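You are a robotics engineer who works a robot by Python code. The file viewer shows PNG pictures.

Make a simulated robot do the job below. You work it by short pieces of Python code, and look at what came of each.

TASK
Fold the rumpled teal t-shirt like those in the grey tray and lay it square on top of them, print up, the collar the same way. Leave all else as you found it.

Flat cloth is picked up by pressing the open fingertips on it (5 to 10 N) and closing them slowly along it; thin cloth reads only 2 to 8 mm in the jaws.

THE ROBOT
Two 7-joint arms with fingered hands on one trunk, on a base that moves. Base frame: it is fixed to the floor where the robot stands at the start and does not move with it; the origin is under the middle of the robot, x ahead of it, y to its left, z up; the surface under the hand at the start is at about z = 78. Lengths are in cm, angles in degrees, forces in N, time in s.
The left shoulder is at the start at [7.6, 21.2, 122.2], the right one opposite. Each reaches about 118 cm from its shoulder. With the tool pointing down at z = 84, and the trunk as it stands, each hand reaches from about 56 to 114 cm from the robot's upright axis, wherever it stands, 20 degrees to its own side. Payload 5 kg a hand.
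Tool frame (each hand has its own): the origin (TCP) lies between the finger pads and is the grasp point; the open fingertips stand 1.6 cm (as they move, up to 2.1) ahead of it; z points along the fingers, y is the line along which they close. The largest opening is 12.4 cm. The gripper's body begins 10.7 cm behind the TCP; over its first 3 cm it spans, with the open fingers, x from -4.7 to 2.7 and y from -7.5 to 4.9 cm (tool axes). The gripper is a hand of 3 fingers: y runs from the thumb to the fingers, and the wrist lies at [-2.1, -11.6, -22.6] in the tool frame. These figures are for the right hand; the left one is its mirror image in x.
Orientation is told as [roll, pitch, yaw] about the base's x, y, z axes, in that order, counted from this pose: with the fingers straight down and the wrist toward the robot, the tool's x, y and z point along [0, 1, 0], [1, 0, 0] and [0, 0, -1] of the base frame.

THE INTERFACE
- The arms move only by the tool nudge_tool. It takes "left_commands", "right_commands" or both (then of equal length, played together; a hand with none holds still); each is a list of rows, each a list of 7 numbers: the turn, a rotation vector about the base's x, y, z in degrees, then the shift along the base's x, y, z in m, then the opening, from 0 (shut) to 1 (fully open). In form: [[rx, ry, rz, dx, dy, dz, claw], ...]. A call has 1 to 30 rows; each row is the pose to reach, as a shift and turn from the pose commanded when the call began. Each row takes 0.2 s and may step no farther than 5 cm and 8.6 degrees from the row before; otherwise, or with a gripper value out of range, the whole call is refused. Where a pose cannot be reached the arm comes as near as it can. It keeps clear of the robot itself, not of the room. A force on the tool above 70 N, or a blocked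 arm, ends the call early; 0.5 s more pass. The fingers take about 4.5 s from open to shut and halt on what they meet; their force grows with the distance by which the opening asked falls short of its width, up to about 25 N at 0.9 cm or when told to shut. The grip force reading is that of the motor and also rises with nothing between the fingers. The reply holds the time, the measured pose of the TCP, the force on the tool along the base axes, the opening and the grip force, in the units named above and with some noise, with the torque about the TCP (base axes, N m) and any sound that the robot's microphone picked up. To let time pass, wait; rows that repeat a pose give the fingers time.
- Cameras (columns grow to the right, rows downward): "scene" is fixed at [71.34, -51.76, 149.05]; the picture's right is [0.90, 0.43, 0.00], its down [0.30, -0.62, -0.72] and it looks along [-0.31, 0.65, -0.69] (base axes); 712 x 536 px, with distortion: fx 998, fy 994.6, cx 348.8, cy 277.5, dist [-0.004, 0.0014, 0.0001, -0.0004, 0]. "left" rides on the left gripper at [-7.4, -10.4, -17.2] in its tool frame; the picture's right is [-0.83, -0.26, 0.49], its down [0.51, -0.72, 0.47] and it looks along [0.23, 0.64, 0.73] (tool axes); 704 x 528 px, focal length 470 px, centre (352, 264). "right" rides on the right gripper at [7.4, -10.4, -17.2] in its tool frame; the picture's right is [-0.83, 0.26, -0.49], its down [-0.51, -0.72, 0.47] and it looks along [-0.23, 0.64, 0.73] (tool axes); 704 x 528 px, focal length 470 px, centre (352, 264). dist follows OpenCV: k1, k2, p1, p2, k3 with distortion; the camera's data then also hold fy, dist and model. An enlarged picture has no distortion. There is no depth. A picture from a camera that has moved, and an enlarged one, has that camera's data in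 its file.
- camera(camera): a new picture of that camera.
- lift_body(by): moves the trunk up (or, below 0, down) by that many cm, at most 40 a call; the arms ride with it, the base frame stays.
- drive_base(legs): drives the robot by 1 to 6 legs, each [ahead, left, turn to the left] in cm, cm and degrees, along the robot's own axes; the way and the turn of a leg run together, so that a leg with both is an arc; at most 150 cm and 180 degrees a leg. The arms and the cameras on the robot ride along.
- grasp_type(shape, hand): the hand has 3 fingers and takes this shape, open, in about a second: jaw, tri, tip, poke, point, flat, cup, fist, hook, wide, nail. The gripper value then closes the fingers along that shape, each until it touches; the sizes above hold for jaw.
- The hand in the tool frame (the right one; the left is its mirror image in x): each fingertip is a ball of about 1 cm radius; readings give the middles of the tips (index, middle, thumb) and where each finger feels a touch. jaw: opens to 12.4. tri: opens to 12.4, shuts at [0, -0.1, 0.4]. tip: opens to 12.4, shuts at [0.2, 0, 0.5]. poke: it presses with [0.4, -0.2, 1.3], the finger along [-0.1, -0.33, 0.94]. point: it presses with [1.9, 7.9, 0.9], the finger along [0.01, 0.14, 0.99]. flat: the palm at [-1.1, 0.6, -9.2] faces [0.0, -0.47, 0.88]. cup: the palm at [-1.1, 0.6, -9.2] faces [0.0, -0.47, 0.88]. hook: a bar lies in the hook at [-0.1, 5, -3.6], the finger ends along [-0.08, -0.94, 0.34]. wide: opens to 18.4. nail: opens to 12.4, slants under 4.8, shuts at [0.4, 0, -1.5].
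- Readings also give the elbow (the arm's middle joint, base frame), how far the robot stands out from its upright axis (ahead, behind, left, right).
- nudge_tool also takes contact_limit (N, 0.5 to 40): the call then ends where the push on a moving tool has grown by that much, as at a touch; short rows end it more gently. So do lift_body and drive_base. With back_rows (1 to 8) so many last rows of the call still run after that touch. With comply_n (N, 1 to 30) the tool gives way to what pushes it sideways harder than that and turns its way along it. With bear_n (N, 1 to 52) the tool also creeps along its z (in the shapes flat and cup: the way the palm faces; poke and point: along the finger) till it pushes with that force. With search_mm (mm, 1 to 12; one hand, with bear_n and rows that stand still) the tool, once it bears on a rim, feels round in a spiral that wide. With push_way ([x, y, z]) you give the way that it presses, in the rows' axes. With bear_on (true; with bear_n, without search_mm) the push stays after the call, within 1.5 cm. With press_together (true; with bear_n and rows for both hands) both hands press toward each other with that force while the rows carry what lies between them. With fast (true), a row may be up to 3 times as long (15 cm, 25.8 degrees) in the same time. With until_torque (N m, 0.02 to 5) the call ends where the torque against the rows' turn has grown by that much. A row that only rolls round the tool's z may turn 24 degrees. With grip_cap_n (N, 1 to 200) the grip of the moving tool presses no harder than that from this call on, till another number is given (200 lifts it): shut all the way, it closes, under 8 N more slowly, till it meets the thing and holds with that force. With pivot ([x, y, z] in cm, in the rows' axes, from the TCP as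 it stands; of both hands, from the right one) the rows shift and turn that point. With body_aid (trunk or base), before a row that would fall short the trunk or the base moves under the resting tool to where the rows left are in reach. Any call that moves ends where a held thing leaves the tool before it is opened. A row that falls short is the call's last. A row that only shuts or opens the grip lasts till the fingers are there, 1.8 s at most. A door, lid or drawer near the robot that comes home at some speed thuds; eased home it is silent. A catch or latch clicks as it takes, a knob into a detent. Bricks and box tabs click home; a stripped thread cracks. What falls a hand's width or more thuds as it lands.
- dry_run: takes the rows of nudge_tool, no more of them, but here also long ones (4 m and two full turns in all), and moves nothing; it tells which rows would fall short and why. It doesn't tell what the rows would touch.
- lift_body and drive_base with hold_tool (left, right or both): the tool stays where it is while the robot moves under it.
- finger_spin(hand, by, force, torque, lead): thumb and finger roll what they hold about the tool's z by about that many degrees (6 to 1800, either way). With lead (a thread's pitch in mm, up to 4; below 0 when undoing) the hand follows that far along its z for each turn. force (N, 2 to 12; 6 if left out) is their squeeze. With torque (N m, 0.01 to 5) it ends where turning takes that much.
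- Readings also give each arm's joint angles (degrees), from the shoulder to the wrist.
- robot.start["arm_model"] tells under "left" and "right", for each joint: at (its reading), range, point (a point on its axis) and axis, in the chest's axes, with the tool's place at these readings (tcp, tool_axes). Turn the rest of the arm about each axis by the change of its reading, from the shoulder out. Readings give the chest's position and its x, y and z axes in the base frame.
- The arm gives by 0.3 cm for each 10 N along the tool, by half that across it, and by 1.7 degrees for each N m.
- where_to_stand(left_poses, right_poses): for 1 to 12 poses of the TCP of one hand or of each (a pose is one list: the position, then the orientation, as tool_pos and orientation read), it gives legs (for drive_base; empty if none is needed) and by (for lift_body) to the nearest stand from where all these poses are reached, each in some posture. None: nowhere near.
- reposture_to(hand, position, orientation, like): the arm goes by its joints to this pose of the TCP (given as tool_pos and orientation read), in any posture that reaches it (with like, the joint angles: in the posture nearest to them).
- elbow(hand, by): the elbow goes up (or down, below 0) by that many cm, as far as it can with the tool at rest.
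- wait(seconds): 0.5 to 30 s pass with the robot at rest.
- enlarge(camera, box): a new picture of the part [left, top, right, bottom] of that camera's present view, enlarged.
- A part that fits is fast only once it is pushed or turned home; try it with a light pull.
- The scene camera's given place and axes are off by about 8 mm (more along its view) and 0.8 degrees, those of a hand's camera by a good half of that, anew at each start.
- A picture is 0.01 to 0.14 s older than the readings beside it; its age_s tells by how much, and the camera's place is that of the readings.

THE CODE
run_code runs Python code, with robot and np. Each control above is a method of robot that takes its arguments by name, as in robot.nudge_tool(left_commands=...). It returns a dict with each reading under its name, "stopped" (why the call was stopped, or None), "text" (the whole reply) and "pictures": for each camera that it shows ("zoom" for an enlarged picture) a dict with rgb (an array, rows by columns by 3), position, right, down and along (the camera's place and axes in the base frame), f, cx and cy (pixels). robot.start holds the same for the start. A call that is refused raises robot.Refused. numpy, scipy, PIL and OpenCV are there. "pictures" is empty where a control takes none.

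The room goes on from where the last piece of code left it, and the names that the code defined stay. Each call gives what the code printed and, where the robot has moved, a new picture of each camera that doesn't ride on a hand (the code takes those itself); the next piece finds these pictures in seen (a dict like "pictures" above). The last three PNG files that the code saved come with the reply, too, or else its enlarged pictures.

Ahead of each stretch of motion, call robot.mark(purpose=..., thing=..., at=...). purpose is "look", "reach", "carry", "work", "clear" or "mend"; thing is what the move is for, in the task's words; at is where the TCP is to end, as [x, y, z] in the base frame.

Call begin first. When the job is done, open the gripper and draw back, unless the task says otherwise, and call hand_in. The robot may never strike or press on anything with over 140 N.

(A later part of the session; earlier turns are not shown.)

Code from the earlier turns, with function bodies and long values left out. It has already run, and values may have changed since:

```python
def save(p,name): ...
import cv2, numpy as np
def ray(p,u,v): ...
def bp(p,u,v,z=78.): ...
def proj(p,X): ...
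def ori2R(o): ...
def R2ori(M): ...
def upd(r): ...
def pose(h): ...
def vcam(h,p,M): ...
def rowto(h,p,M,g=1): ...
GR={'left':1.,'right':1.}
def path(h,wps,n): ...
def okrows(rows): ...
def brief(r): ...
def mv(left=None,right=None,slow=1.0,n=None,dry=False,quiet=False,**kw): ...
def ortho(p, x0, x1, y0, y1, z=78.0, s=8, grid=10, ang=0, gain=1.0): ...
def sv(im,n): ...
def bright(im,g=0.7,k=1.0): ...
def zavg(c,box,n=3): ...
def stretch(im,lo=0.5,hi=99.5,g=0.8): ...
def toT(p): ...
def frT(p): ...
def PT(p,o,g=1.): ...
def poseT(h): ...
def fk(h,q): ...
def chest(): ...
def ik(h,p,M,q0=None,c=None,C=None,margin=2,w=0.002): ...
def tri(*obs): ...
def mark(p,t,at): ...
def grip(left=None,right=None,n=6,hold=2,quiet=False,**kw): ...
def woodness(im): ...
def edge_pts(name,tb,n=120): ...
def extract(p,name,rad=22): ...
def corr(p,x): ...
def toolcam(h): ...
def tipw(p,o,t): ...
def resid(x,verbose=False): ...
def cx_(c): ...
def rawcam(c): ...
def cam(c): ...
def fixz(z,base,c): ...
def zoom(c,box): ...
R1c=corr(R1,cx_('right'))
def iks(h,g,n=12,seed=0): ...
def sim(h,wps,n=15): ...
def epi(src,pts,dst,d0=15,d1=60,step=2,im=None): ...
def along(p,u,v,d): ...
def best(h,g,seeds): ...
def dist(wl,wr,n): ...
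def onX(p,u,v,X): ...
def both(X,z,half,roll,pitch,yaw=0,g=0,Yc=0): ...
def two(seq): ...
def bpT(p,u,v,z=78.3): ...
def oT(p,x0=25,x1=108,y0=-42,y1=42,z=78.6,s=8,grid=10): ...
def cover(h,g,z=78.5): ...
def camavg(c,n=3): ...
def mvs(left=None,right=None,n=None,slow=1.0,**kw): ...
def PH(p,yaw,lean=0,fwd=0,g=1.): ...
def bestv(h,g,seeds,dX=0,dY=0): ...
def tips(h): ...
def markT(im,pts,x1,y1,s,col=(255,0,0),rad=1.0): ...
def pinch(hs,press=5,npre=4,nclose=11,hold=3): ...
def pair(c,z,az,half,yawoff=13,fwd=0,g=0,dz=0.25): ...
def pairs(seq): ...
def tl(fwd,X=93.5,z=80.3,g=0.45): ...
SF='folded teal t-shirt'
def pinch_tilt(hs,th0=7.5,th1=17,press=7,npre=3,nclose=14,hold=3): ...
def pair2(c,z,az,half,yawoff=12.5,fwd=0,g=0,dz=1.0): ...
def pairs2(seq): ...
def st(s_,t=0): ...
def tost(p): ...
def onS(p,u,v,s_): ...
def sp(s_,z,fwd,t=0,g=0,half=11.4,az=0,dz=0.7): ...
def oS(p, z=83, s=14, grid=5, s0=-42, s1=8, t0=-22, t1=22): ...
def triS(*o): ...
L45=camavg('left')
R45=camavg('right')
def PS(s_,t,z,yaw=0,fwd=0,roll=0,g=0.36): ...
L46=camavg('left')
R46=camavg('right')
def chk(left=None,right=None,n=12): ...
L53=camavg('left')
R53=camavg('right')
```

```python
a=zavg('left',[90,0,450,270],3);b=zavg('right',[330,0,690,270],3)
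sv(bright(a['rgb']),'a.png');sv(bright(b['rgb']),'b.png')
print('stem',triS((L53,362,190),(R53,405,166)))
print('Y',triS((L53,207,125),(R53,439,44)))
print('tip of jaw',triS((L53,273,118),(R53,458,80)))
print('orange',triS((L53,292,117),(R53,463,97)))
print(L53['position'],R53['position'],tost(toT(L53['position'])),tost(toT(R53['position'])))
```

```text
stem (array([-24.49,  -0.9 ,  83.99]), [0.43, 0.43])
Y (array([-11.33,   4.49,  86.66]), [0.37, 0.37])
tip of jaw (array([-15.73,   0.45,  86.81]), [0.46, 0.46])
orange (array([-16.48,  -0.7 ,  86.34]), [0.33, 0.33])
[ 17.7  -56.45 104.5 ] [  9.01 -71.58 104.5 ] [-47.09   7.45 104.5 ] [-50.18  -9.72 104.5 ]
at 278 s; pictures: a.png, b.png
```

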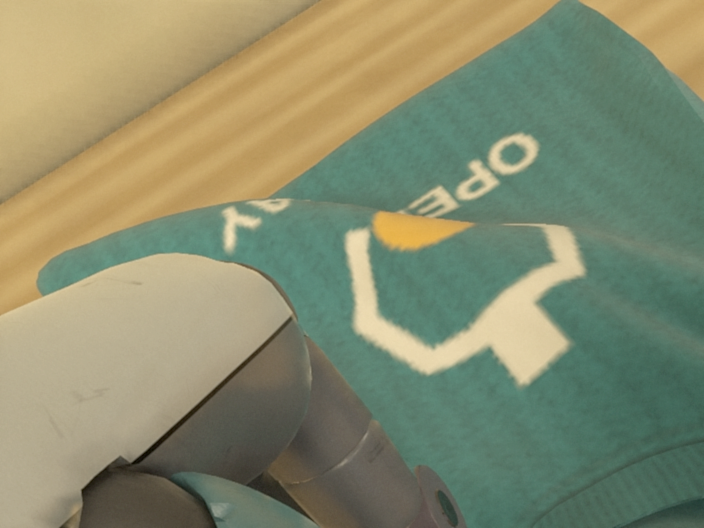

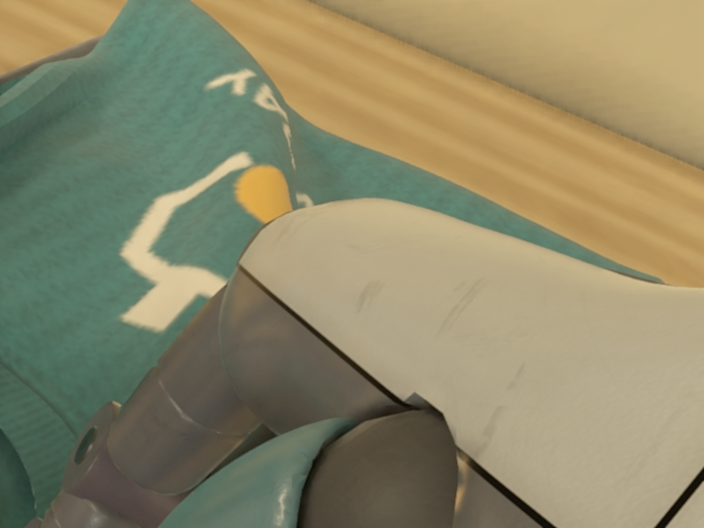

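```python
mark('clear',SF,list(st(-38,-8))+[92])
r=mvs(left=[PS(-35.8,7.3,85.4,-18,-4,-14,0.0)],right=[PS(-39.8,-7,85.5,20,-6,18,0.0)],n=2)
r=grip(left=0.26,right=0.26,n=5,hold=1)
r=mvs(left=[PS(-35.8,7.6,88.5,-18,-4,-14,0.28),PS(-35,8.5,92,-18,-5,-12,0.3)],right=[PS(-39.5,-7.3,88.8,20,-7,18,0.28),PS(-38,-8.3,92,20,-8,16,0.3)],n=6)
L54=camavg('left');R54=camavg('right')
sv(np.hstack([bright(L54['rgb']),bright(R54['rgb'])]),'both.png')
```

```text
t 278.8 stopped None
  left [28.27, -60.39, 85.45] [-14.8, -0.3, -38.3] F [0.4, -0.1, 0.2] w 0.0 gf 25.4 q [77.8, 58.8, -70.3, 138.7, 38.2, -63.9, 67.5] el [25.01, -2.68, 104.9]
  right [19.67, -72.5, 85.53] [18.9, -0.7, 1.1] F [0.8, 0.4, 0.5] w 0.43 gf 25.1 q [114.7, 61.4, -114.0, 141.9, 31.1, -46.6, 87.2] el [-13.6, -118.49, 118.8]
   left joints allow a turn about the tool's z of: [240.0, -100.0] | right joints allow a turn about the tool's z of: [20.0, -40.0] | trunk travel left (down, up): [-41.5, 14.8] | robot x, y, heading: [-23.68, -49.42, -20.4] | chest position: [-17.91, -51.24, 122.98]
t 281.7 stopped None
  left [28.25, -60.38, 85.44] [-14.8, -0.3, -38.3] F [0.2, 0.0, 0.4] w 3.34 gf 0.1 q [77.8, 58.9, -70.3, 138.8, 38.2, -63.9, 67.5] el [25.01, -2.68, 104.9]
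  right [19.66, -72.5, 85.53] [18.9, -0.7, 1.1] F [0.2, 0.5, 0.2] w 3.05 gf 0.0 q [114.7, 61.5, -114.0, 142.0, 31.1, -46.6, 87.2] el [-13.6, -118.49, 118.8]
   left_mean force: [0.2, -0.19, 0.44] | right_mean force: [0.27, 0.45, 0.21] | left joints allow a turn about the tool's z of: [240.0, -100.0] | right joints allow a turn about the tool's z of: [20.0, -40.0] | trunk travel left (down, up): [-41.5, 14.8] | robot x, y, heading: [-23.68, -49.42, -20.4] | chest position: [-17.92, -51.23, 122.98]
t 283.4 stopped None
  left [29.45, -59.51, 91.96] [-13.2, 0.7, -38.2] F [0.4, -0.3, 0.3] w 3.79 gf 0.1 q [84.2, 59.5, -66.3, 140.5, 48.4, -69.9, 65.5] el [26.49, -2.9, 108.01]
  right [20.93, -74.36, 91.96] [18.2, 1.9, 1.7] F [0.3, 0.6, 0.1] w 3.5 gf 0.1 q [125.8, 62.8, -113.4, 141.7, 49.8, -47.0, 78.1] el [-14.59, -118.8, 123.8]
   left joints allow a turn about the tool's z of: [240.0, -100.0] | right joints allow a turn about the tool's z of: [100.0, -30.0] | trunk travel left (down, up): [-41.5, 14.8] | robot x, y, heading: [-23.68, -49.42, -20.4] | chest position: [-17.92, -51.22, 123.03]
at 283 s; pictures: scene, both.png
```

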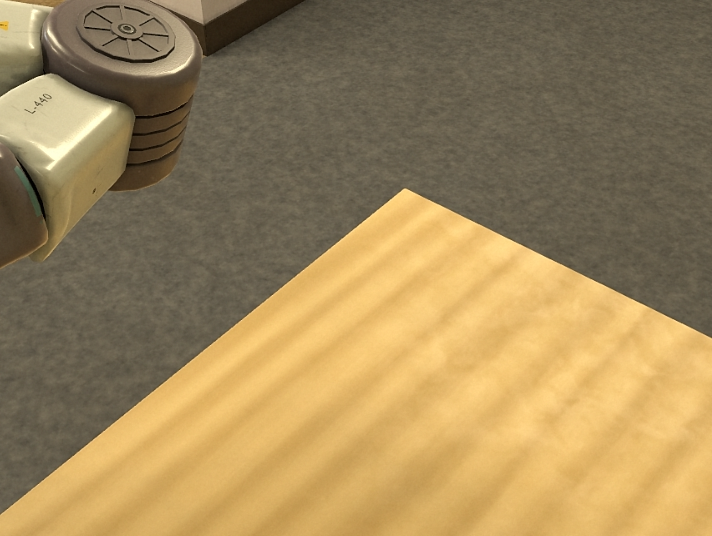

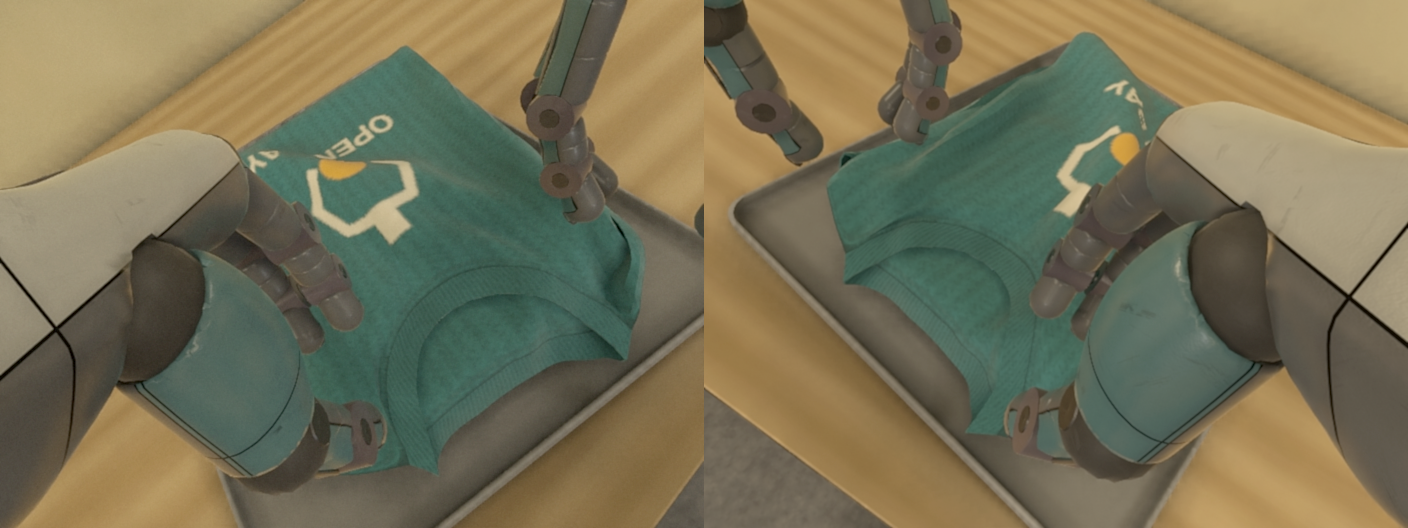

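```python
mark('reach',SF,list(st(-17,-15))+[100])
r=mvs(left=[PS(-29,12,97,-19,-10,-6,0.33),PS(-17,15,100,-20,-18,0,0.36)],right=[PS(-31,-12,97,20,-12,8,0.33),PS(-17,-16,100,20,-18,0,0.36)])
L55=camavg('left');R55=camavg('right')
sv(np.hstack([bright(L55['rgb']),bright(R55['rgb'])]),'both.png')
sv(np.hstack([oS(L55,84.3,s0=-44,s1=6),oS(R55,84.3,s0=-44,s1=6)]),'o.png')
```

```text
t 286.0 stopped None
  left [48.57, -59.46, 99.88] [-6.0, 16.9, -40.6] F [0.2, -0.2, 0.1] w 4.46 gf 0.0 q [102.4, 47.9, -65.8, 106.7, 75.3, -85.1, 37.4] el [34.09, -12.39, 113.91]
  right [38.15, -88.64, 100.0] [6.3, 16.9, 1.6] F [0.1, 0.0, 0.1] w 4.3 gf 0.0 q [137.8, 48.5, -112.1, 105.8, 93.0, -59.7, 37.6] el [-4.48, -114.6, 131.98]
   left joints allow a turn about the tool's z of: [180.0, -160.0] | right joints allow a turn about the tool's z of: [160.0, -180.0] | trunk travel left (down, up): [-41.5, 14.8] | robot x, y, heading: [-23.69, -49.42, -20.4] | chest position: [-17.94, -51.23, 123.02]
at 286 s; pictures: scene, both.png, o.png
```

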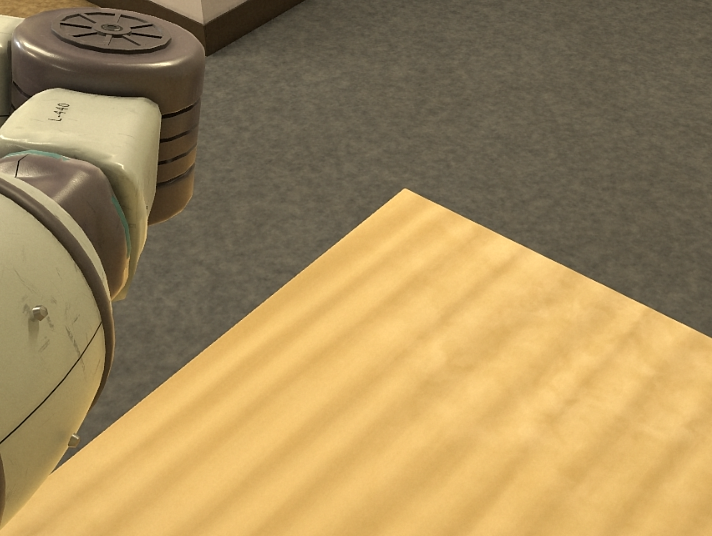

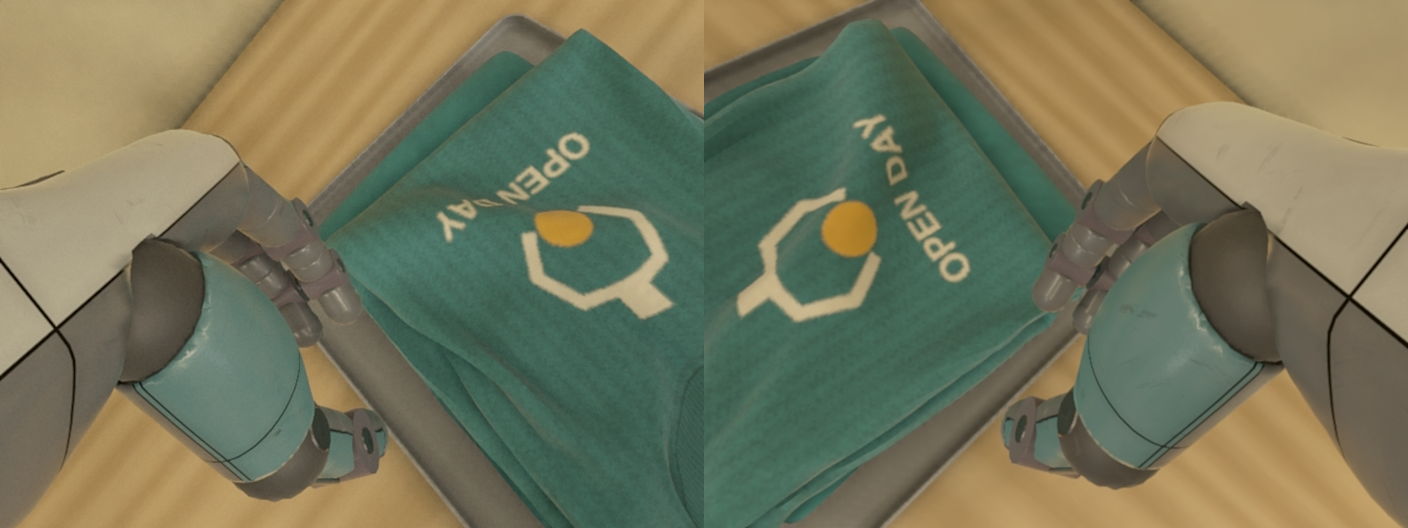

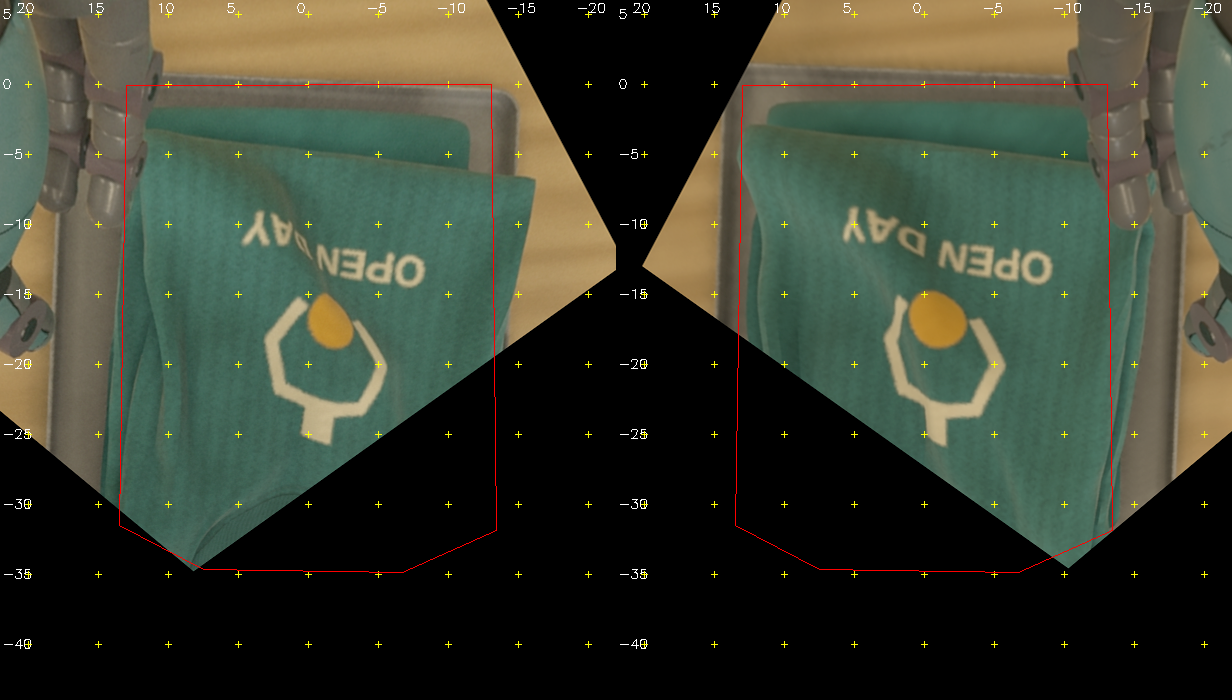

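```python
print('FR',triS((L55,582,29),(L54,404,46)))
print('FL',triS((R55,172,21),(R54,385,32)))
print('FL2',triS((R55,172,21),(L55,332,240)))
print('Y',triS((L55,447,241),(R55,152,124)))
print('O',triS((L55,573,146),(R55,251,266)))
print('orange',triS((L55,565,228),(R55,146,229)))
print('stem',triS((L55,641,318),(R55,35,296)))
a=zavg('left',[280,0,680,300],3);b=zavg('right',[40,0,440,300],3)
sv(bright(a['rgb']),'a.png');sv(bright(b['rgb']),'b.png')
sv(np.hstack([oS(L55,82.3,s0=-20,s1=6),oS(R55,82.3,s0=-20,s1=6)]),'o.png')
```

```text
FR (array([ -7.68, -15.06,  85.78]), [0.0, 0.0])
FL (array([-4.65, 10.91, 86.83]), [0.22, 0.22])
FL2 (array([-4.56, 11.  , 86.24]), [0.18, 0.18])
Y (array([-11.56,   4.93,  85.51]), [0.17, 0.17])
O (array([-12.87,  -7.88,  83.1 ]), [0.16, 0.16])
orange (array([-17.25,  -1.29,  85.18]), [0.19, 0.19])
stem (array([-25.12,   0.08,  83.04]), [0.09, 0.09])
at 286 s; pictures: a.png, b.png, o.png
```

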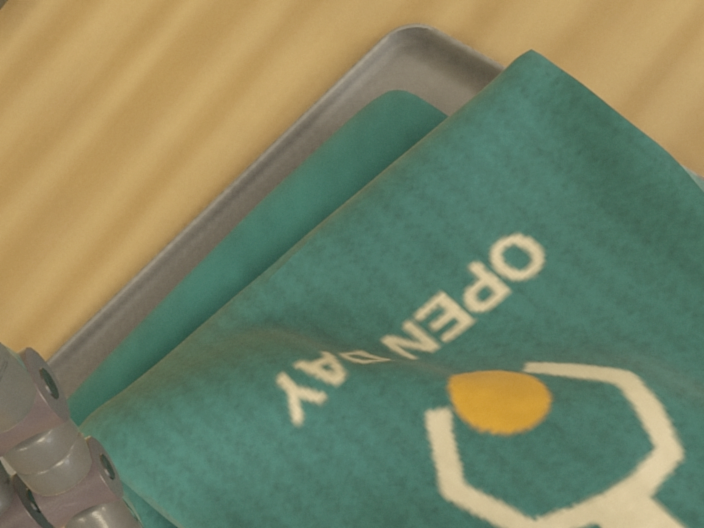

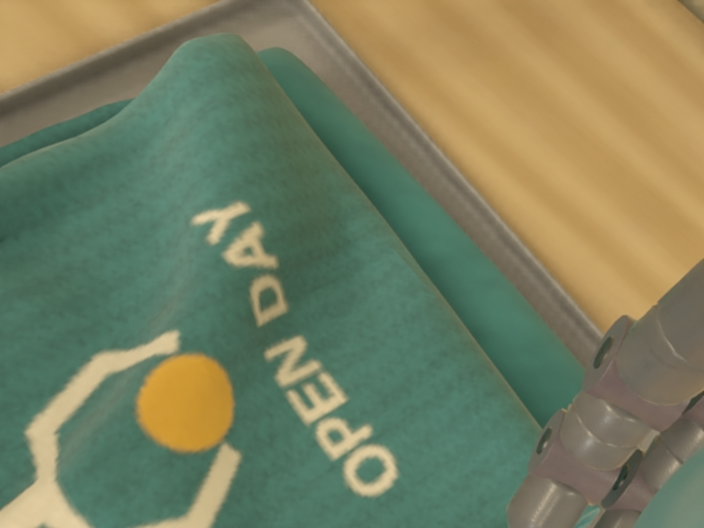

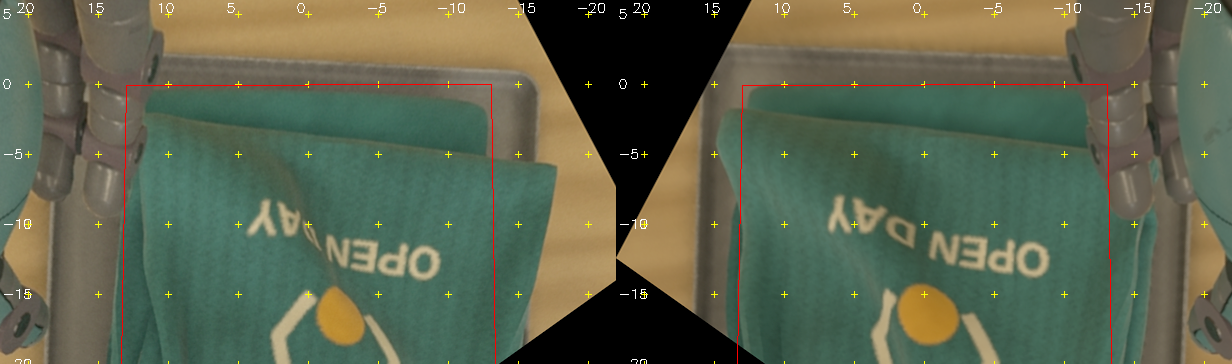

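```python
Lw=[PS(-8,11,96,-14,-25,0,0.38),PS(-4.3,8.8,90,-11,-30,0,0.38)]
Rw=[PS(-10,-13.5,96,10,-25,0,0.38),PS(-6.7,-12,90,2,-30,0,0.38)]
print(chk(left=Lw+[PS(-6,8.8,85.5,-11,-30,0,0.38),PS(-6.3,8.8,84.4,-11,-30,0,0),PS(-2,11.3,84.6,-5,-30,0,0),PS(1,11.3,88,-5,-30,0,0.3)],right=Rw+[PS(-8.4,-12,85.5,2,-30,0,0.38),PS(-8.6,-12,84.4,2,-30,0,0),PS(-2,-10.6,84.6,8,-30,0,0),PS(1,-10.6,88,8,-30,0,0.3)],n=28))
mark('reach',SF,list(st(-8.4,-12))+[85.5])
r=mvs(left=Lw,right=Rw)
L56=camavg('left');R56=camavg('right')
sv(np.hstack([bright(L56['rgb']),bright(R56['rgb'])]),'both.png')
sv(np.hstack([oS(L56,85.8,s0=-22,s1=8),oS(R56,85.8,s0=-22,s1=8)]),'o.png')
for h in('left','right'): print(h,[np.round(tost(p),1) for p in tips(h)])
```

```text
every row is in reach
left fingertips at the last pose, as now bent (base frame): [[66.2, -70.9, 86.2], [67.1, -68.6, 86.1], [61.6, -67.7, 89.5]]
right fingertips at the last pose, as now bent (base frame): [[59.6, -89.1, 86.1], [59.0, -91.6, 85.9], [53.9, -89.0, 89.3]]
t 287.8 stopped None
  left [58.46, -69.5, 90.14] [-6.4, 29.4, -32.5] F [0.4, -0.3, 0.1] w 4.75 gf 0.0 q [103.3, 27.5, -71.5, 72.0, 74.2, -86.9, 32.7] el [37.7, -28.91, 111.39]
  right [49.1, -88.27, 90.04] [0.9, 30.1, -17.6] F [0.1, -0.2, 0.2] w 4.54 gf 0.0 q [128.3, 29.0, -114.7, 78.0, 98.4, -67.0, 44.6] el [9.7, -105.7, 127.81]
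   left joints allow a turn about the tool's z of: [80.0, -100.0] | right joints allow a turn about the tool's z of: [100.0, -110.0] | trunk travel left (down, up): [-41.5, 14.8] | robot x, y, heading: [-23.7, -49.42, -20.4] | chest position: [-17.96, -51.21, 122.97]
left [array([-1.9,  7.3, 88.2]), array([-1.5,  9.8, 87.9]), array([-7.3,  9.5, 91.5])]
right [array([ -4.2, -11. ,  88. ]), array([ -4.1, -13.5,  87.9]), array([-10. , -12.1,  91.4])]
at 288 s; pictures: scene, both.png, o.png
```

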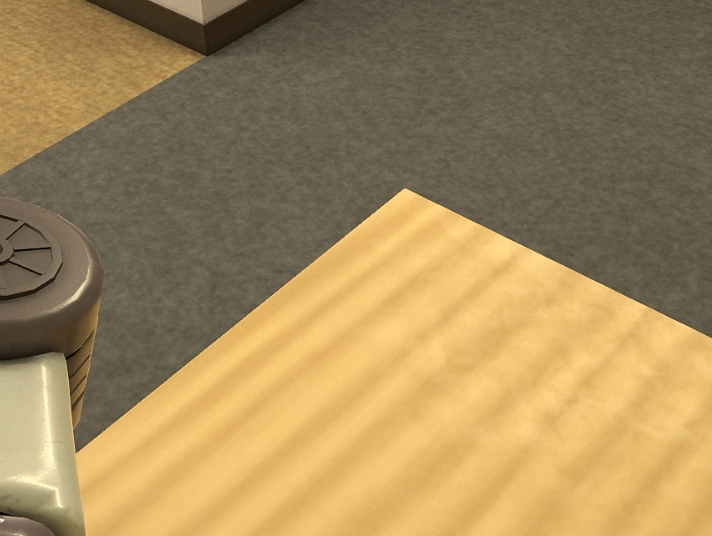

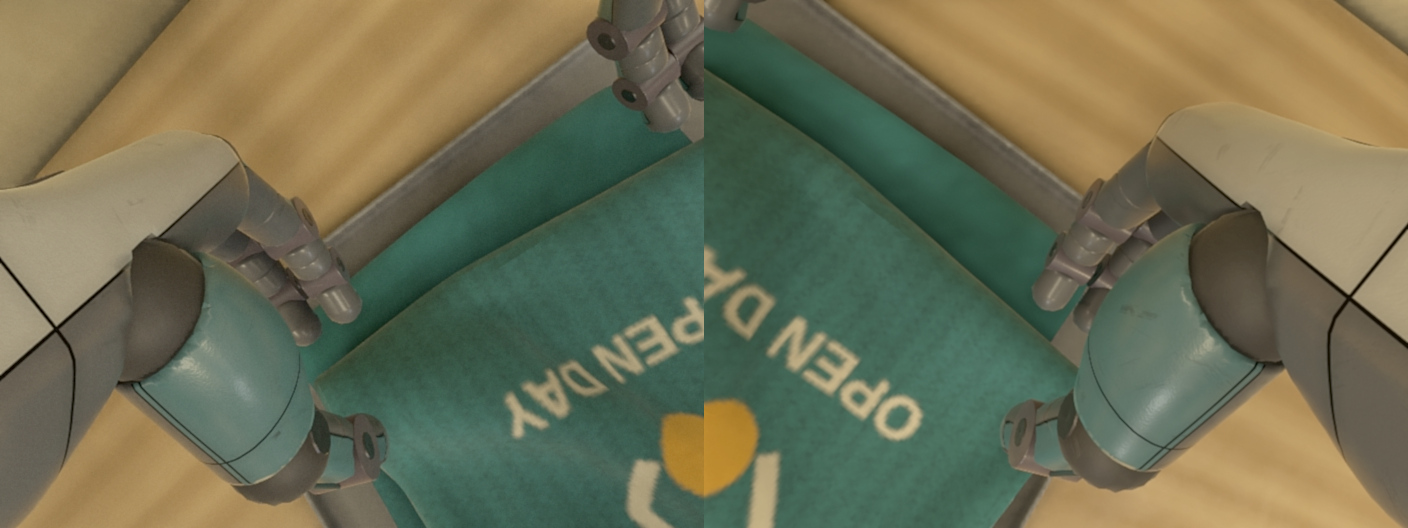

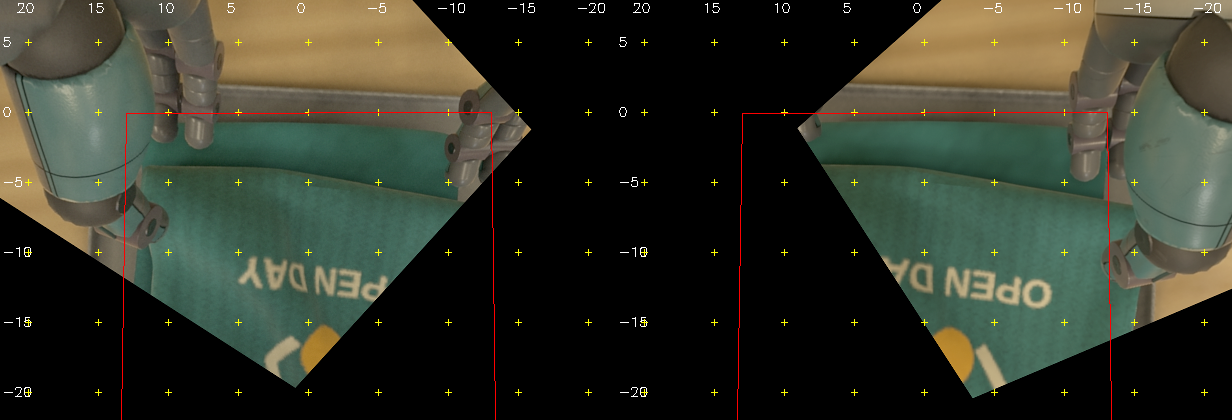

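```python
def edge_s(pic,pts,z,t):
    P=np.array([tost(bpT(pic,u,v,z)) for u,v in pts]);o=np.argsort(P[:,1]);return np.interp(t,P[o,1],P[o,0])
eL56=[(318,378),(360,344),(410,306),(458,274),(550,222),(620,183),(700,142)]
eL55=[(332,238),(370,206),(420,165),(480,113),(540,62),(578,31)]
eR56=[(2,68),(60,104),(140,165),(220,230),(300,298),(370,362)]
eR55=[(182,27),(215,68),(255,120),(300,182),(340,238)]
for z in(83.5,84.5,85.5,86.5):
    print(z,'t=8:',round(edge_s(L55,eL55,z,8),2),round(edge_s(L56,eL56,z,8),2),round(edge_s(R55,eR55,z,8),2),'| t=0',round(edge_s(L55,eL55,z,0),2),round(edge_s(L56,eL56,z,0),2),round(edge_s(R55,eR55,z,0),2),round(edge_s(R56,eR56,z,0),2),'| t=-11:',round(edge_s(R55,eR55,z,-11),2),round(edge_s(R56,eR56,z,-11),2),round(edge_s(L55,eL55,z,-11),2),round(edge_s(L56,eL56,z,-11),2))
print(tost(toT(L55['position'])),tost(toT(L56['position'])))
print('Y',triS((L55,447,241),(L56,516,437)),'O',triS((R55,251,266),(R56,196,418)))
print('FL',triS((R55,172,21),(L56,313,386)))
a=zavg('left',[240,220,520,430],3);b=zavg('right',[190,220,470,430],3)
sv(np.hstack([bright(a['rgb']),bright(b['rgb'])]),'a.png')
```

```text
83.5 t=8: -3.43 -3.71 -2.85 | t=0 -4.49 -4.37 -3.79 -3.9 | t=-11: -5.42 -5.56 -5.72 -6.32
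84.5 t=8: -4.0 -3.79 -3.36 | t=0 -5.05 -4.45 -4.28 -4.01 | t=-11: -5.91 -5.67 -6.29 -6.42
85.5 t=8: -4.57 -3.88 -3.87 | t=0 -5.61 -4.53 -4.76 -4.11 | t=-11: -6.39 -5.79 -6.85 -6.52
86.5 t=8: -5.14 -3.96 -4.38 | t=0 -6.17 -4.61 -5.25 -4.22 | t=-11: -6.88 -5.9 -7.43 -6.52
[-23.76  11.15 119.94] [ -6.08   3.24 110.82]
Y (array([-12.03,   4.96,  86.21]), [0.11, 0.11]) O (array([-13.21,  -8.2 ,  84.97]), [0.07, 0.07])
FL (array([-3.96, 11.78, 85.44]), [0.14, 0.14])
at 288 s; pictures: a.png
```

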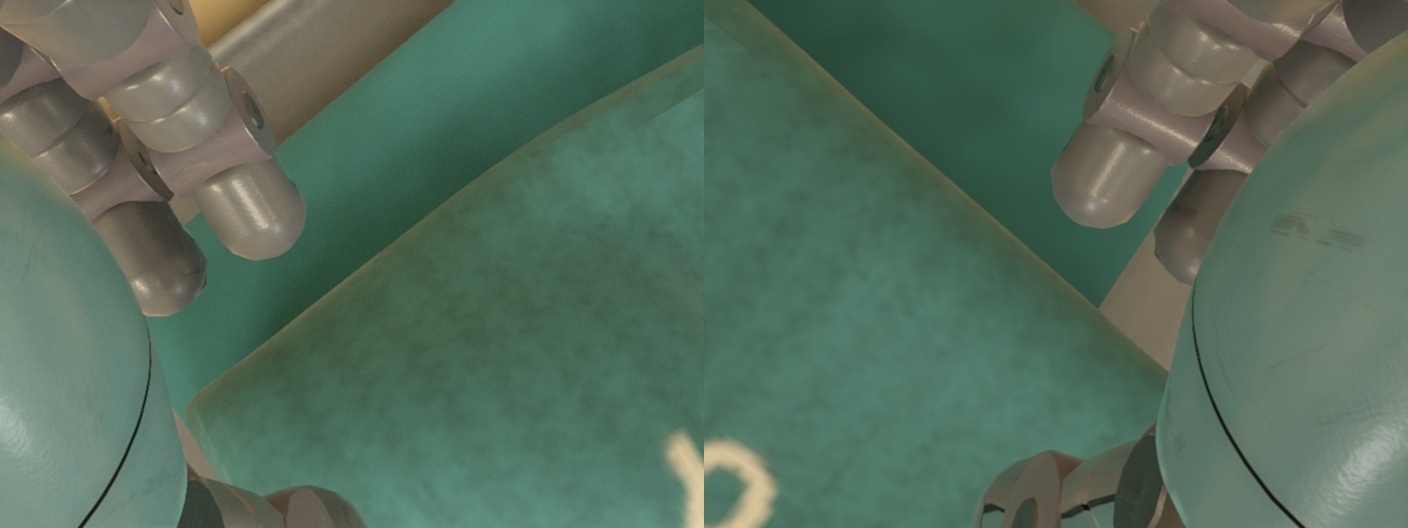

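```python
r=mvs(left=[PS(-4.9,9.0,85.9,-9,-30,0,0.38)],right=[PS(-7.3,-11.8,86.2,0,-30,0,0.38)],n=6)
r=upd(robot.nudge_tool(left_commands=[[0,0,0,0,0,0,0.38]]*5,right_commands=[[0,0,0,0,0,0,0.38]]*5,bear_n=2,push_way=[0,0,-1]));brief(r)
for h in('left','right'): print(h,np.round(tost(poseT(h)[0]),2),[np.round(tost(p),1) for p in tips(h)])
L57=camavg('left');R57=camavg('right')
sv(np.hstack([bright(L57['rgb']),bright(R57['rgb'])]),'both.png')
```

```text
t 289.9 stopped None
  left [57.93, -69.22, 85.9] [-5.5, 29.5, -30.0] F [0.4, -0.4, 0.0] w 4.75 gf 0.1 q [100.0, 27.7, -72.4, 72.5, 71.5, -84.5, 35.1] el [37.11, -28.51, 109.59]
  right [48.77, -88.07, 86.2] [0.2, 29.6, -19.2] F [0.1, -0.1, 0.1] w 4.54 gf 0.0 q [125.7, 28.5, -116.1, 78.3, 95.8, -64.2, 47.4] el [10.09, -105.5, 126.39]
   left joints allow a turn about the tool's z of: [90.0, -100.0] | right joints allow a turn about the tool's z of: [100.0, -110.0] | trunk travel left (down, up): [-41.5, 14.8] | robot x, y, heading: [-23.68, -49.42, -20.4] | chest position: [-17.98, -51.24, 123.32]
t 291.3 stopped None
  left [57.95, -69.21, 85.58] [-5.5, 29.5, -30.0] F [0.3, -0.4, 0.0] w 4.75 gf 0.1 q [99.8, 27.6, -72.4, 72.3, 71.4, -84.3, 35.0] el [37.1, -28.6, 109.39]
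  right [48.8, -88.1, 85.84] [0.2, 29.6, -19.2] F [0.1, -0.1, 0.9] w 4.54 gf 0.1 q [125.4, 28.5, -116.1, 78.2, 95.6, -64.0, 47.4] el [10.11, -105.49, 126.1]
   left_mean force: [0.39, -0.2, 0.05] | right_mean force: [0.09, -0.08, 0.19] | right_touch: [[1.47, 3.38, 1.63], -, -] | left joints allow a turn about the tool's z of: [90.0, -100.0] | right joints allow a turn about the tool's z of: [100.0, -110.0] | trunk travel left (down, up): [-41.5, 14.8] | robot x, y, heading: [-23.68, -49.42, -20.4] | chest position: [-17.99, -51.23, 123.32]
left [-4.89  8.97 85.58] [array([-2.4,  7.5, 83.6]), array([-2.1, 10. , 83.4]), array([-7.9,  9.5, 87. ])]
right [ -7.15 -11.9   85.84] [array([ -4.5, -11. ,  83.8]), array([ -4.5, -13.5,  83.7]), array([-10.3, -11.9,  87.2])]
at 291 s; pictures: scene, both.png
```

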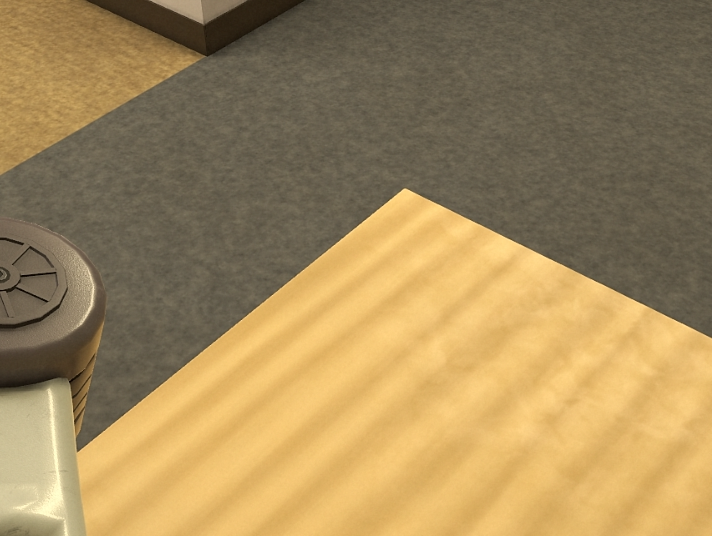

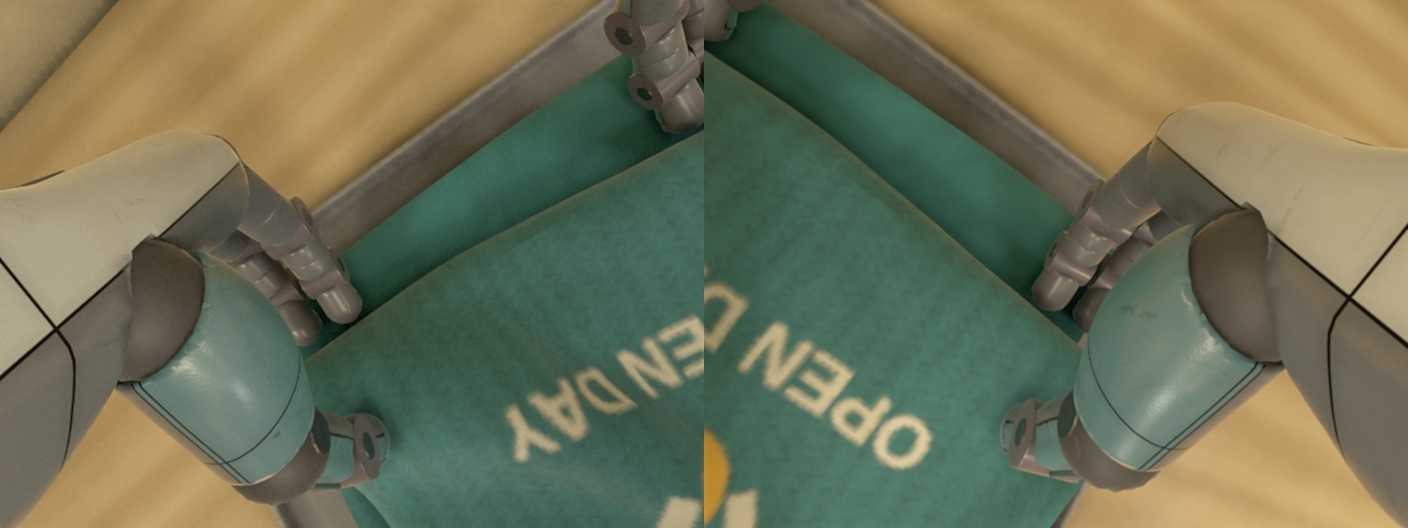

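```python
mark('work',SF,list(st(-7.7,-11.9))+[84.8])
Ub=frT(np.r_[st(1,0),0])-frT(np.r_[st(0,0),0])
rows={}
for h,ds in(('left',-0.45),('right',-0.6)):
    rr=[[0,0,0,0,0,0,0.38]]*4
    for i in range(1,12):
        f=i/11;d=(Ub*(ds*f-0.5*np.sin(np.pi*f))+np.array([0,0,-1.13*f+0.1*min(1,3*f)]))/100
        rr.append([0,0,0]+[float(x) for x in d]+[0.38*(1-f)])
    rr+=[rr[-1]]*3;rows[h+'_commands']=rr
r=upd(robot.nudge_tool(**rows,bear_n=2,push_way=[0,0,-1]));GR['left']=GR['right']=0.;brief(r)
for h in('left','right'): print(h,np.round(tost(poseT(h)[0]),2),[np.round(tost(p),1) for p in tips(h)])
L58=camavg('left');R58=camavg('right')
sv(np.hstack([bright(L58['rgb']),bright(R58['rgb'])]),'both.png')
a=zavg('left',[240,260,480,440],3);b=zavg('right',[230,260,470,440],3)
sv(np.hstack([bright(a['rgb']),bright(b['rgb'])]),'a.png')
```

```text
t 295.5 stopped None
  left [57.55, -69.08, 84.23] [-5.5, 29.5, -30.0] F [0.3, -0.9, 2.3] w 0.0 gf 24.7 q [98.8, 27.7, -72.4, 72.7, 70.8, -83.6, 35.1] el [36.78, -28.4, 108.61]
  right [48.22, -87.78, 85.04] [0.2, 29.6, -19.2] F [0.9, -0.3, 2.3] w 1.1 gf 24.9 q [124.9, 28.8, -116.0, 79.1, 94.7, -63.6, 48.3] el [10.0, -105.72, 125.71]
   left_mean force: [0.66, -0.73, 2.17] | right_mean force: [0.94, -0.28, 2.95] | left joints allow a turn about the tool's z of: [90.0, -100.0] | right joints allow a turn about the tool's z of: [100.0, -110.0] | trunk travel left (down, up): [-41.5, 14.8] | robot x, y, heading: [-23.69, -49.42, -20.4] | chest position: [-18.01, -51.22, 123.32]
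left [-5.31  8.95 84.23] [array([-5.2,  8.1, 83.6]), array([-4.9, 10.4, 83.4]), array([-7.2,  9.3, 84.7])]
right [ -7.8  -11.79  85.04] [array([ -6.9, -10.9,  83.9]), array([ -6.8, -13.3,  84.1]), array([ -8.7, -11.6,  85.4])]
at 297 s; pictures: scene, both.png, a.png
```

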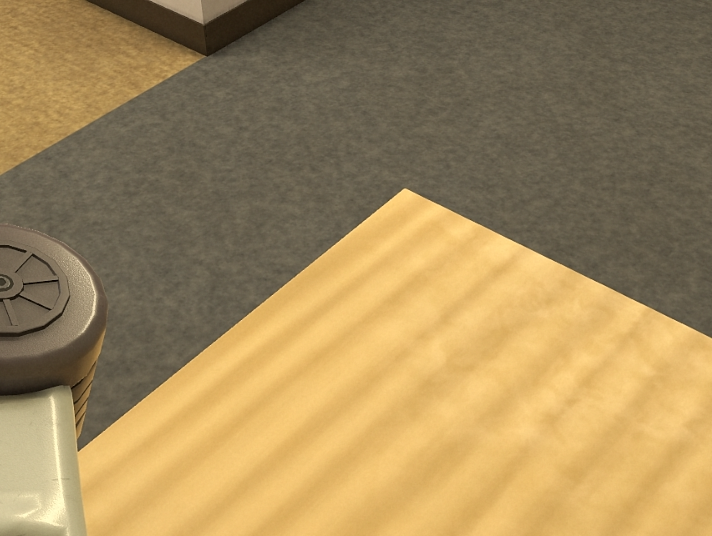

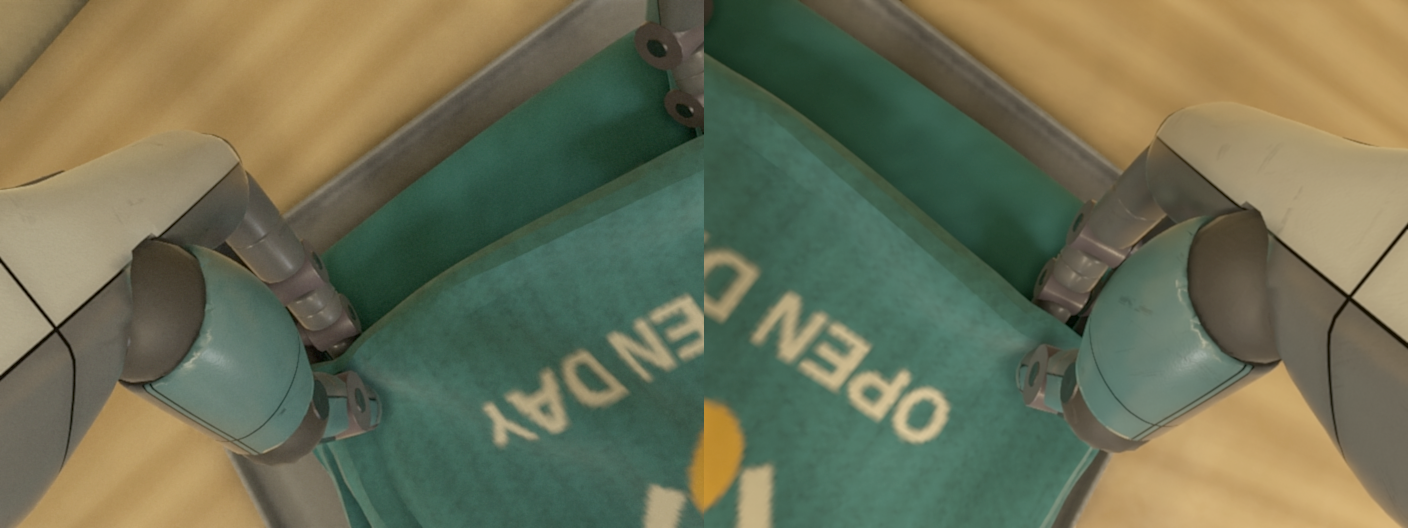

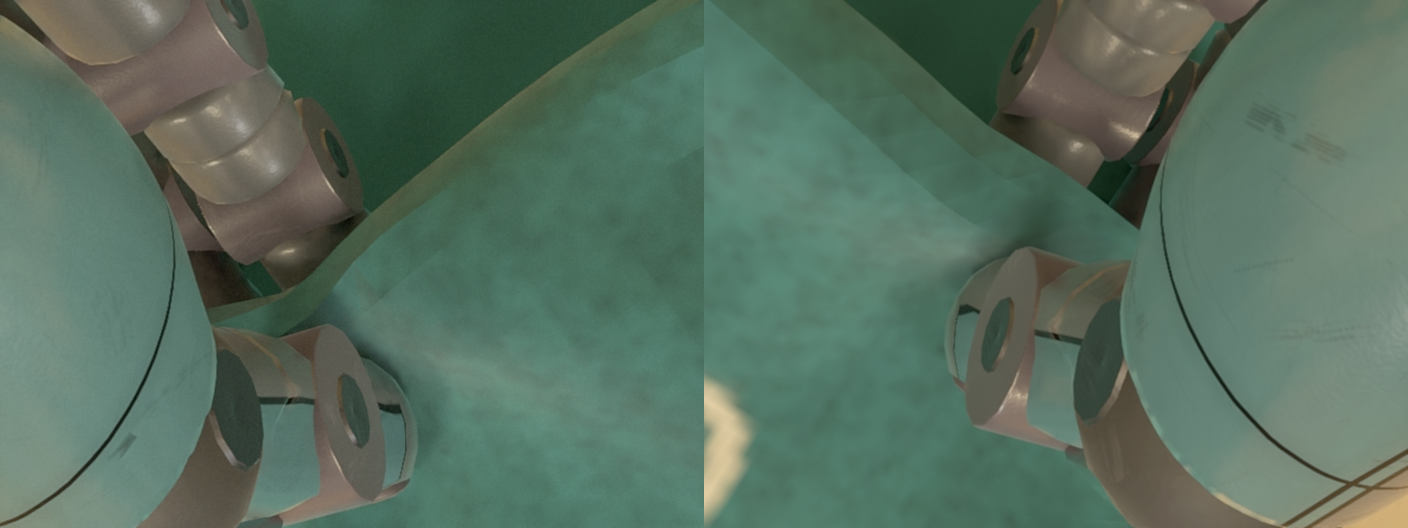

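```python
mark('carry',SF,list(st(-1.8,-10.3))+[85.6])
r=mvs(left=[PS(-4.8,9.3,85.5,-8,-30,0,0),PS(-1.7,10.9,85.2,-4,-30,0,0)],right=[PS(-6.9,-11.5,86.2,1,-30,0,0),PS(-1.9,-10.3,85.9,6,-30,0,0)],n=11)
L59=camavg('left');R59=camavg('right')
sv(np.hstack([bright(L59['rgb']),bright(R59['rgb'])]),'both.png')
sv(np.hstack([oS(L59,84.5,s0=-22,s1=8),oS(R59,84.5,s0=-22,s1=8)]),'o.png')
```

```text
t 299.4 stopped None
  left [61.56, -68.44, 85.11] [-2.2, 29.7, -24.4] F [-0.4, -0.8, 0.0] w 0.0 gf 25.1 q [100.8, 25.2, -72.5, 65.4, 69.0, -85.0, 34.5] el [37.32, -30.7, 109.9]
  right [54.29, -88.38, 85.74] [3.5, 29.9, -12.9] F [-0.4, 0.9, 0.3] w 0.86 gf 25.6 q [120.7, 23.5, -110.6, 64.4, 99.3, -65.8, 34.0] el [13.2, -102.31, 122.9]
   left joints allow a turn about the tool's z of: [70.0, -90.0] | right joints allow a turn about the tool's z of: [90.0, -70.0] | trunk travel left (down, up): [-41.5, 14.8] | robot x, y, heading: [-23.68, -49.42, -20.4] | chest position: [-17.99, -51.24, 123.32]
at 299 s; pictures: scene, both.png, o.png
```

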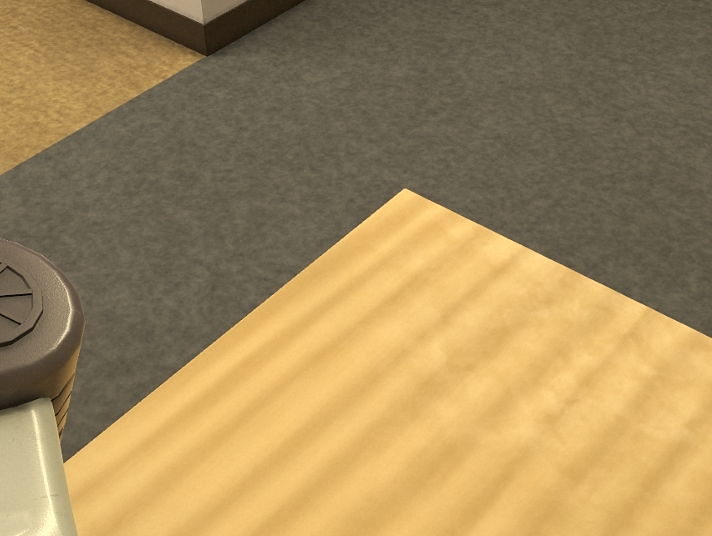

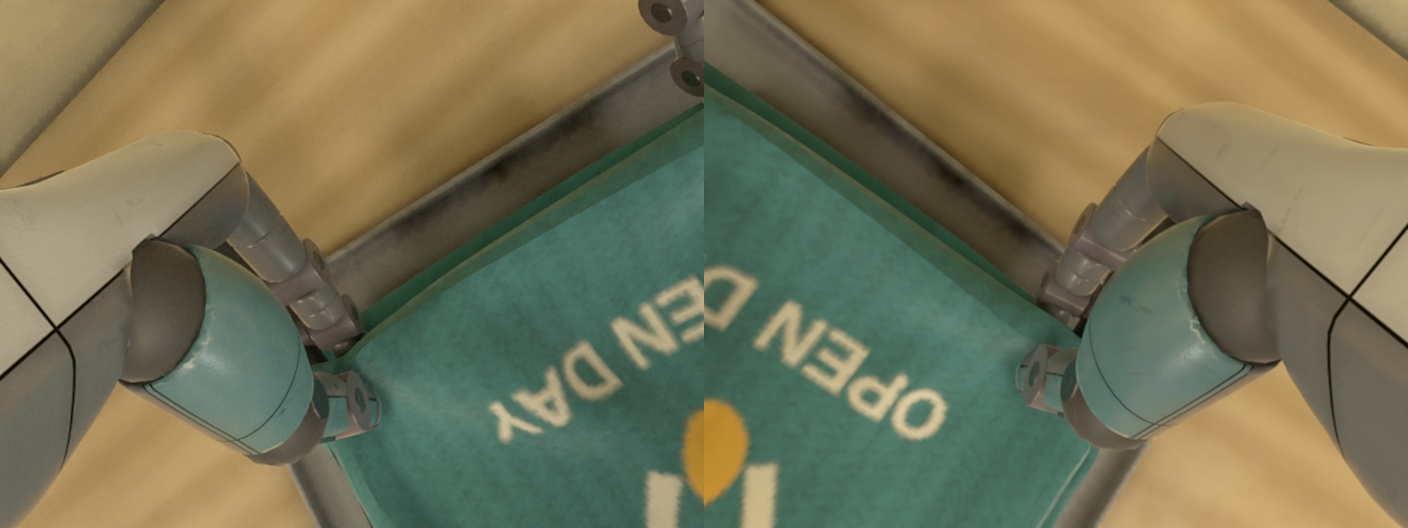

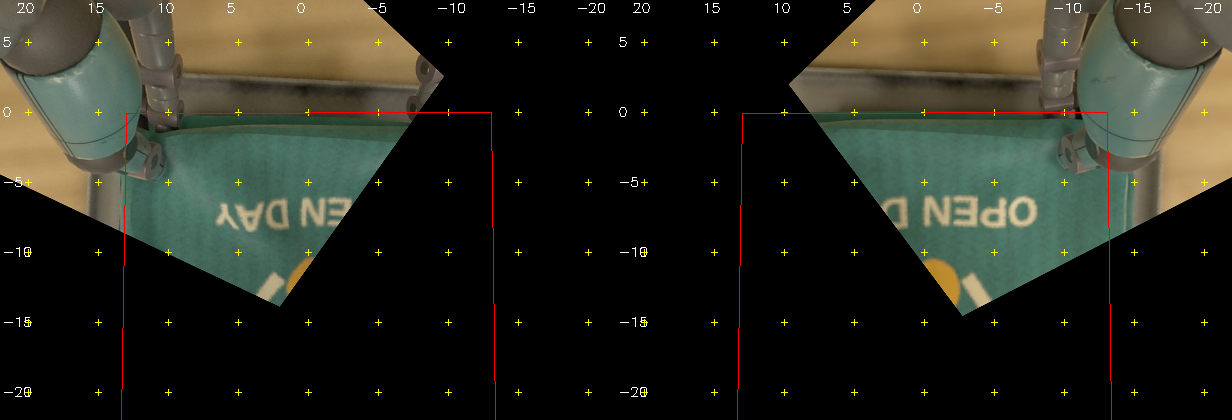

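```python
r=mvs(left=[PS(-1.2,11.6,84.6,-4,-30,0,0)],right=[PS(-1.5,-9.6,85.3,6,-30,0,0)],n=4)
mark('clear',SF,list(st(-4,-13))+[97])
r=mvs(left=[PS(0.1,11.6,85.6,-4,-30,0,0.32)],right=[PS(-0.2,-9.6,86.2,6,-30,0,0.34)],n=8)
r=mvs(left=[PS(0.6,11.8,89,-5,-29,0,0.4),PS(-4,14,97,-12,-24,0,0.42),PS(-24,17,106,-20,-15,0,0.45)],right=[PS(0.3,-9.9,89.5,7,-29,0,0.4),PS(-4,-13,97,12,-24,0,0.42),PS(-24,-17,106,20,-15,0,0.45)])
L60=camavg('left');R60=camavg('right')
sv(np.hstack([bright(L60['rgb']),bright(R60['rgb'])]),'both.png')
sv(np.hstack([oS(L60,84,s0=-44,s1=6),oS(R60,84,s0=-44,s1=6)]),'o.png')
```

```text
t 300.6 stopped None
  left [62.32, -67.99, 84.61] [-1.9, 30.2, -23.8] F [-0.9, -0.6, 0.3] w 0.0 gf 24.9 q [100.8, 24.8, -72.5, 63.4, 68.9, -84.9, 33.6] el [37.3, -30.99, 109.79]
  right [54.84, -87.85, 85.4] [3.5, 29.9, -12.9] F [-0.3, 0.1, 0.9] w 0.86 gf 24.8 q [120.2, 22.5, -110.3, 63.2, 99.2, -65.8, 33.9] el [13.8, -101.7, 122.59]
   left joints allow a turn about the tool's z of: [70.0, -80.0] | right joints allow a turn about the tool's z of: [90.0, -70.0] | trunk travel left (down, up): [-41.5, 14.8] | robot x, y, heading: [-23.68, -49.43, -20.4] | chest position: [-18.0, -51.26, 123.32]
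t 303.2 stopped None
  left [63.58, -68.37, 85.62] [-2.3, 29.8, -24.5] F [-0.1, -0.2, -0.2] w 3.84 gf 0.0 q [102.0, 23.7, -71.8, 60.9, 69.2, -85.0, 31.5] el [37.5, -32.0, 110.3]
  right [56.14, -88.27, 86.15] [3.5, 29.9, -12.4] F [0.0, -0.1, 0.1] w 4.15 gf 0.2 q [121.1, 20.9, -111.0, 59.9, 101.3, -66.3, 31.3] el [14.61, -100.7, 122.81]
   left joints allow a turn about the tool's z of: [60.0, -80.0] | right joints allow a turn about the tool's z of: [80.0, -60.0] | trunk travel left (down, up): [-41.5, 14.8] | robot x, y, heading: [-23.68, -49.42, -20.4] | chest position: [-17.94, -51.23, 123.06]
t 305.7 stopped None
  left [42.65, -55.27, 105.97] [-5.5, 14.2, -40.0] F [0.3, -0.7, -0.1] w 5.4 gf 0.1 q [104.0, 54.7, -61.0, 118.8, 78.8, -88.7, 42.9] el [31.8, -7.39, 116.1]
  right [31.24, -87.25, 106.0] [4.9, 14.0, 0.6] F [0.2, 0.0, -0.1] w 5.4 gf 0.1 q [143.7, 55.8, -109.4, 118.2, 90.7, -64.7, 44.0] el [-10.9, -116.5, 133.5]
   left joints allow a turn about the tool's z of: [200.0, -150.0] | right joints allow a turn about the tool's z of: [150.0, -200.0] | trunk travel left (down, up): [-41.5, 14.8] | robot x, y, heading: [-23.68, -49.42, -20.4] | chest position: [-17.89, -51.23, 122.98]
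at 306 s; pictures: scene, both.png, o.png
```

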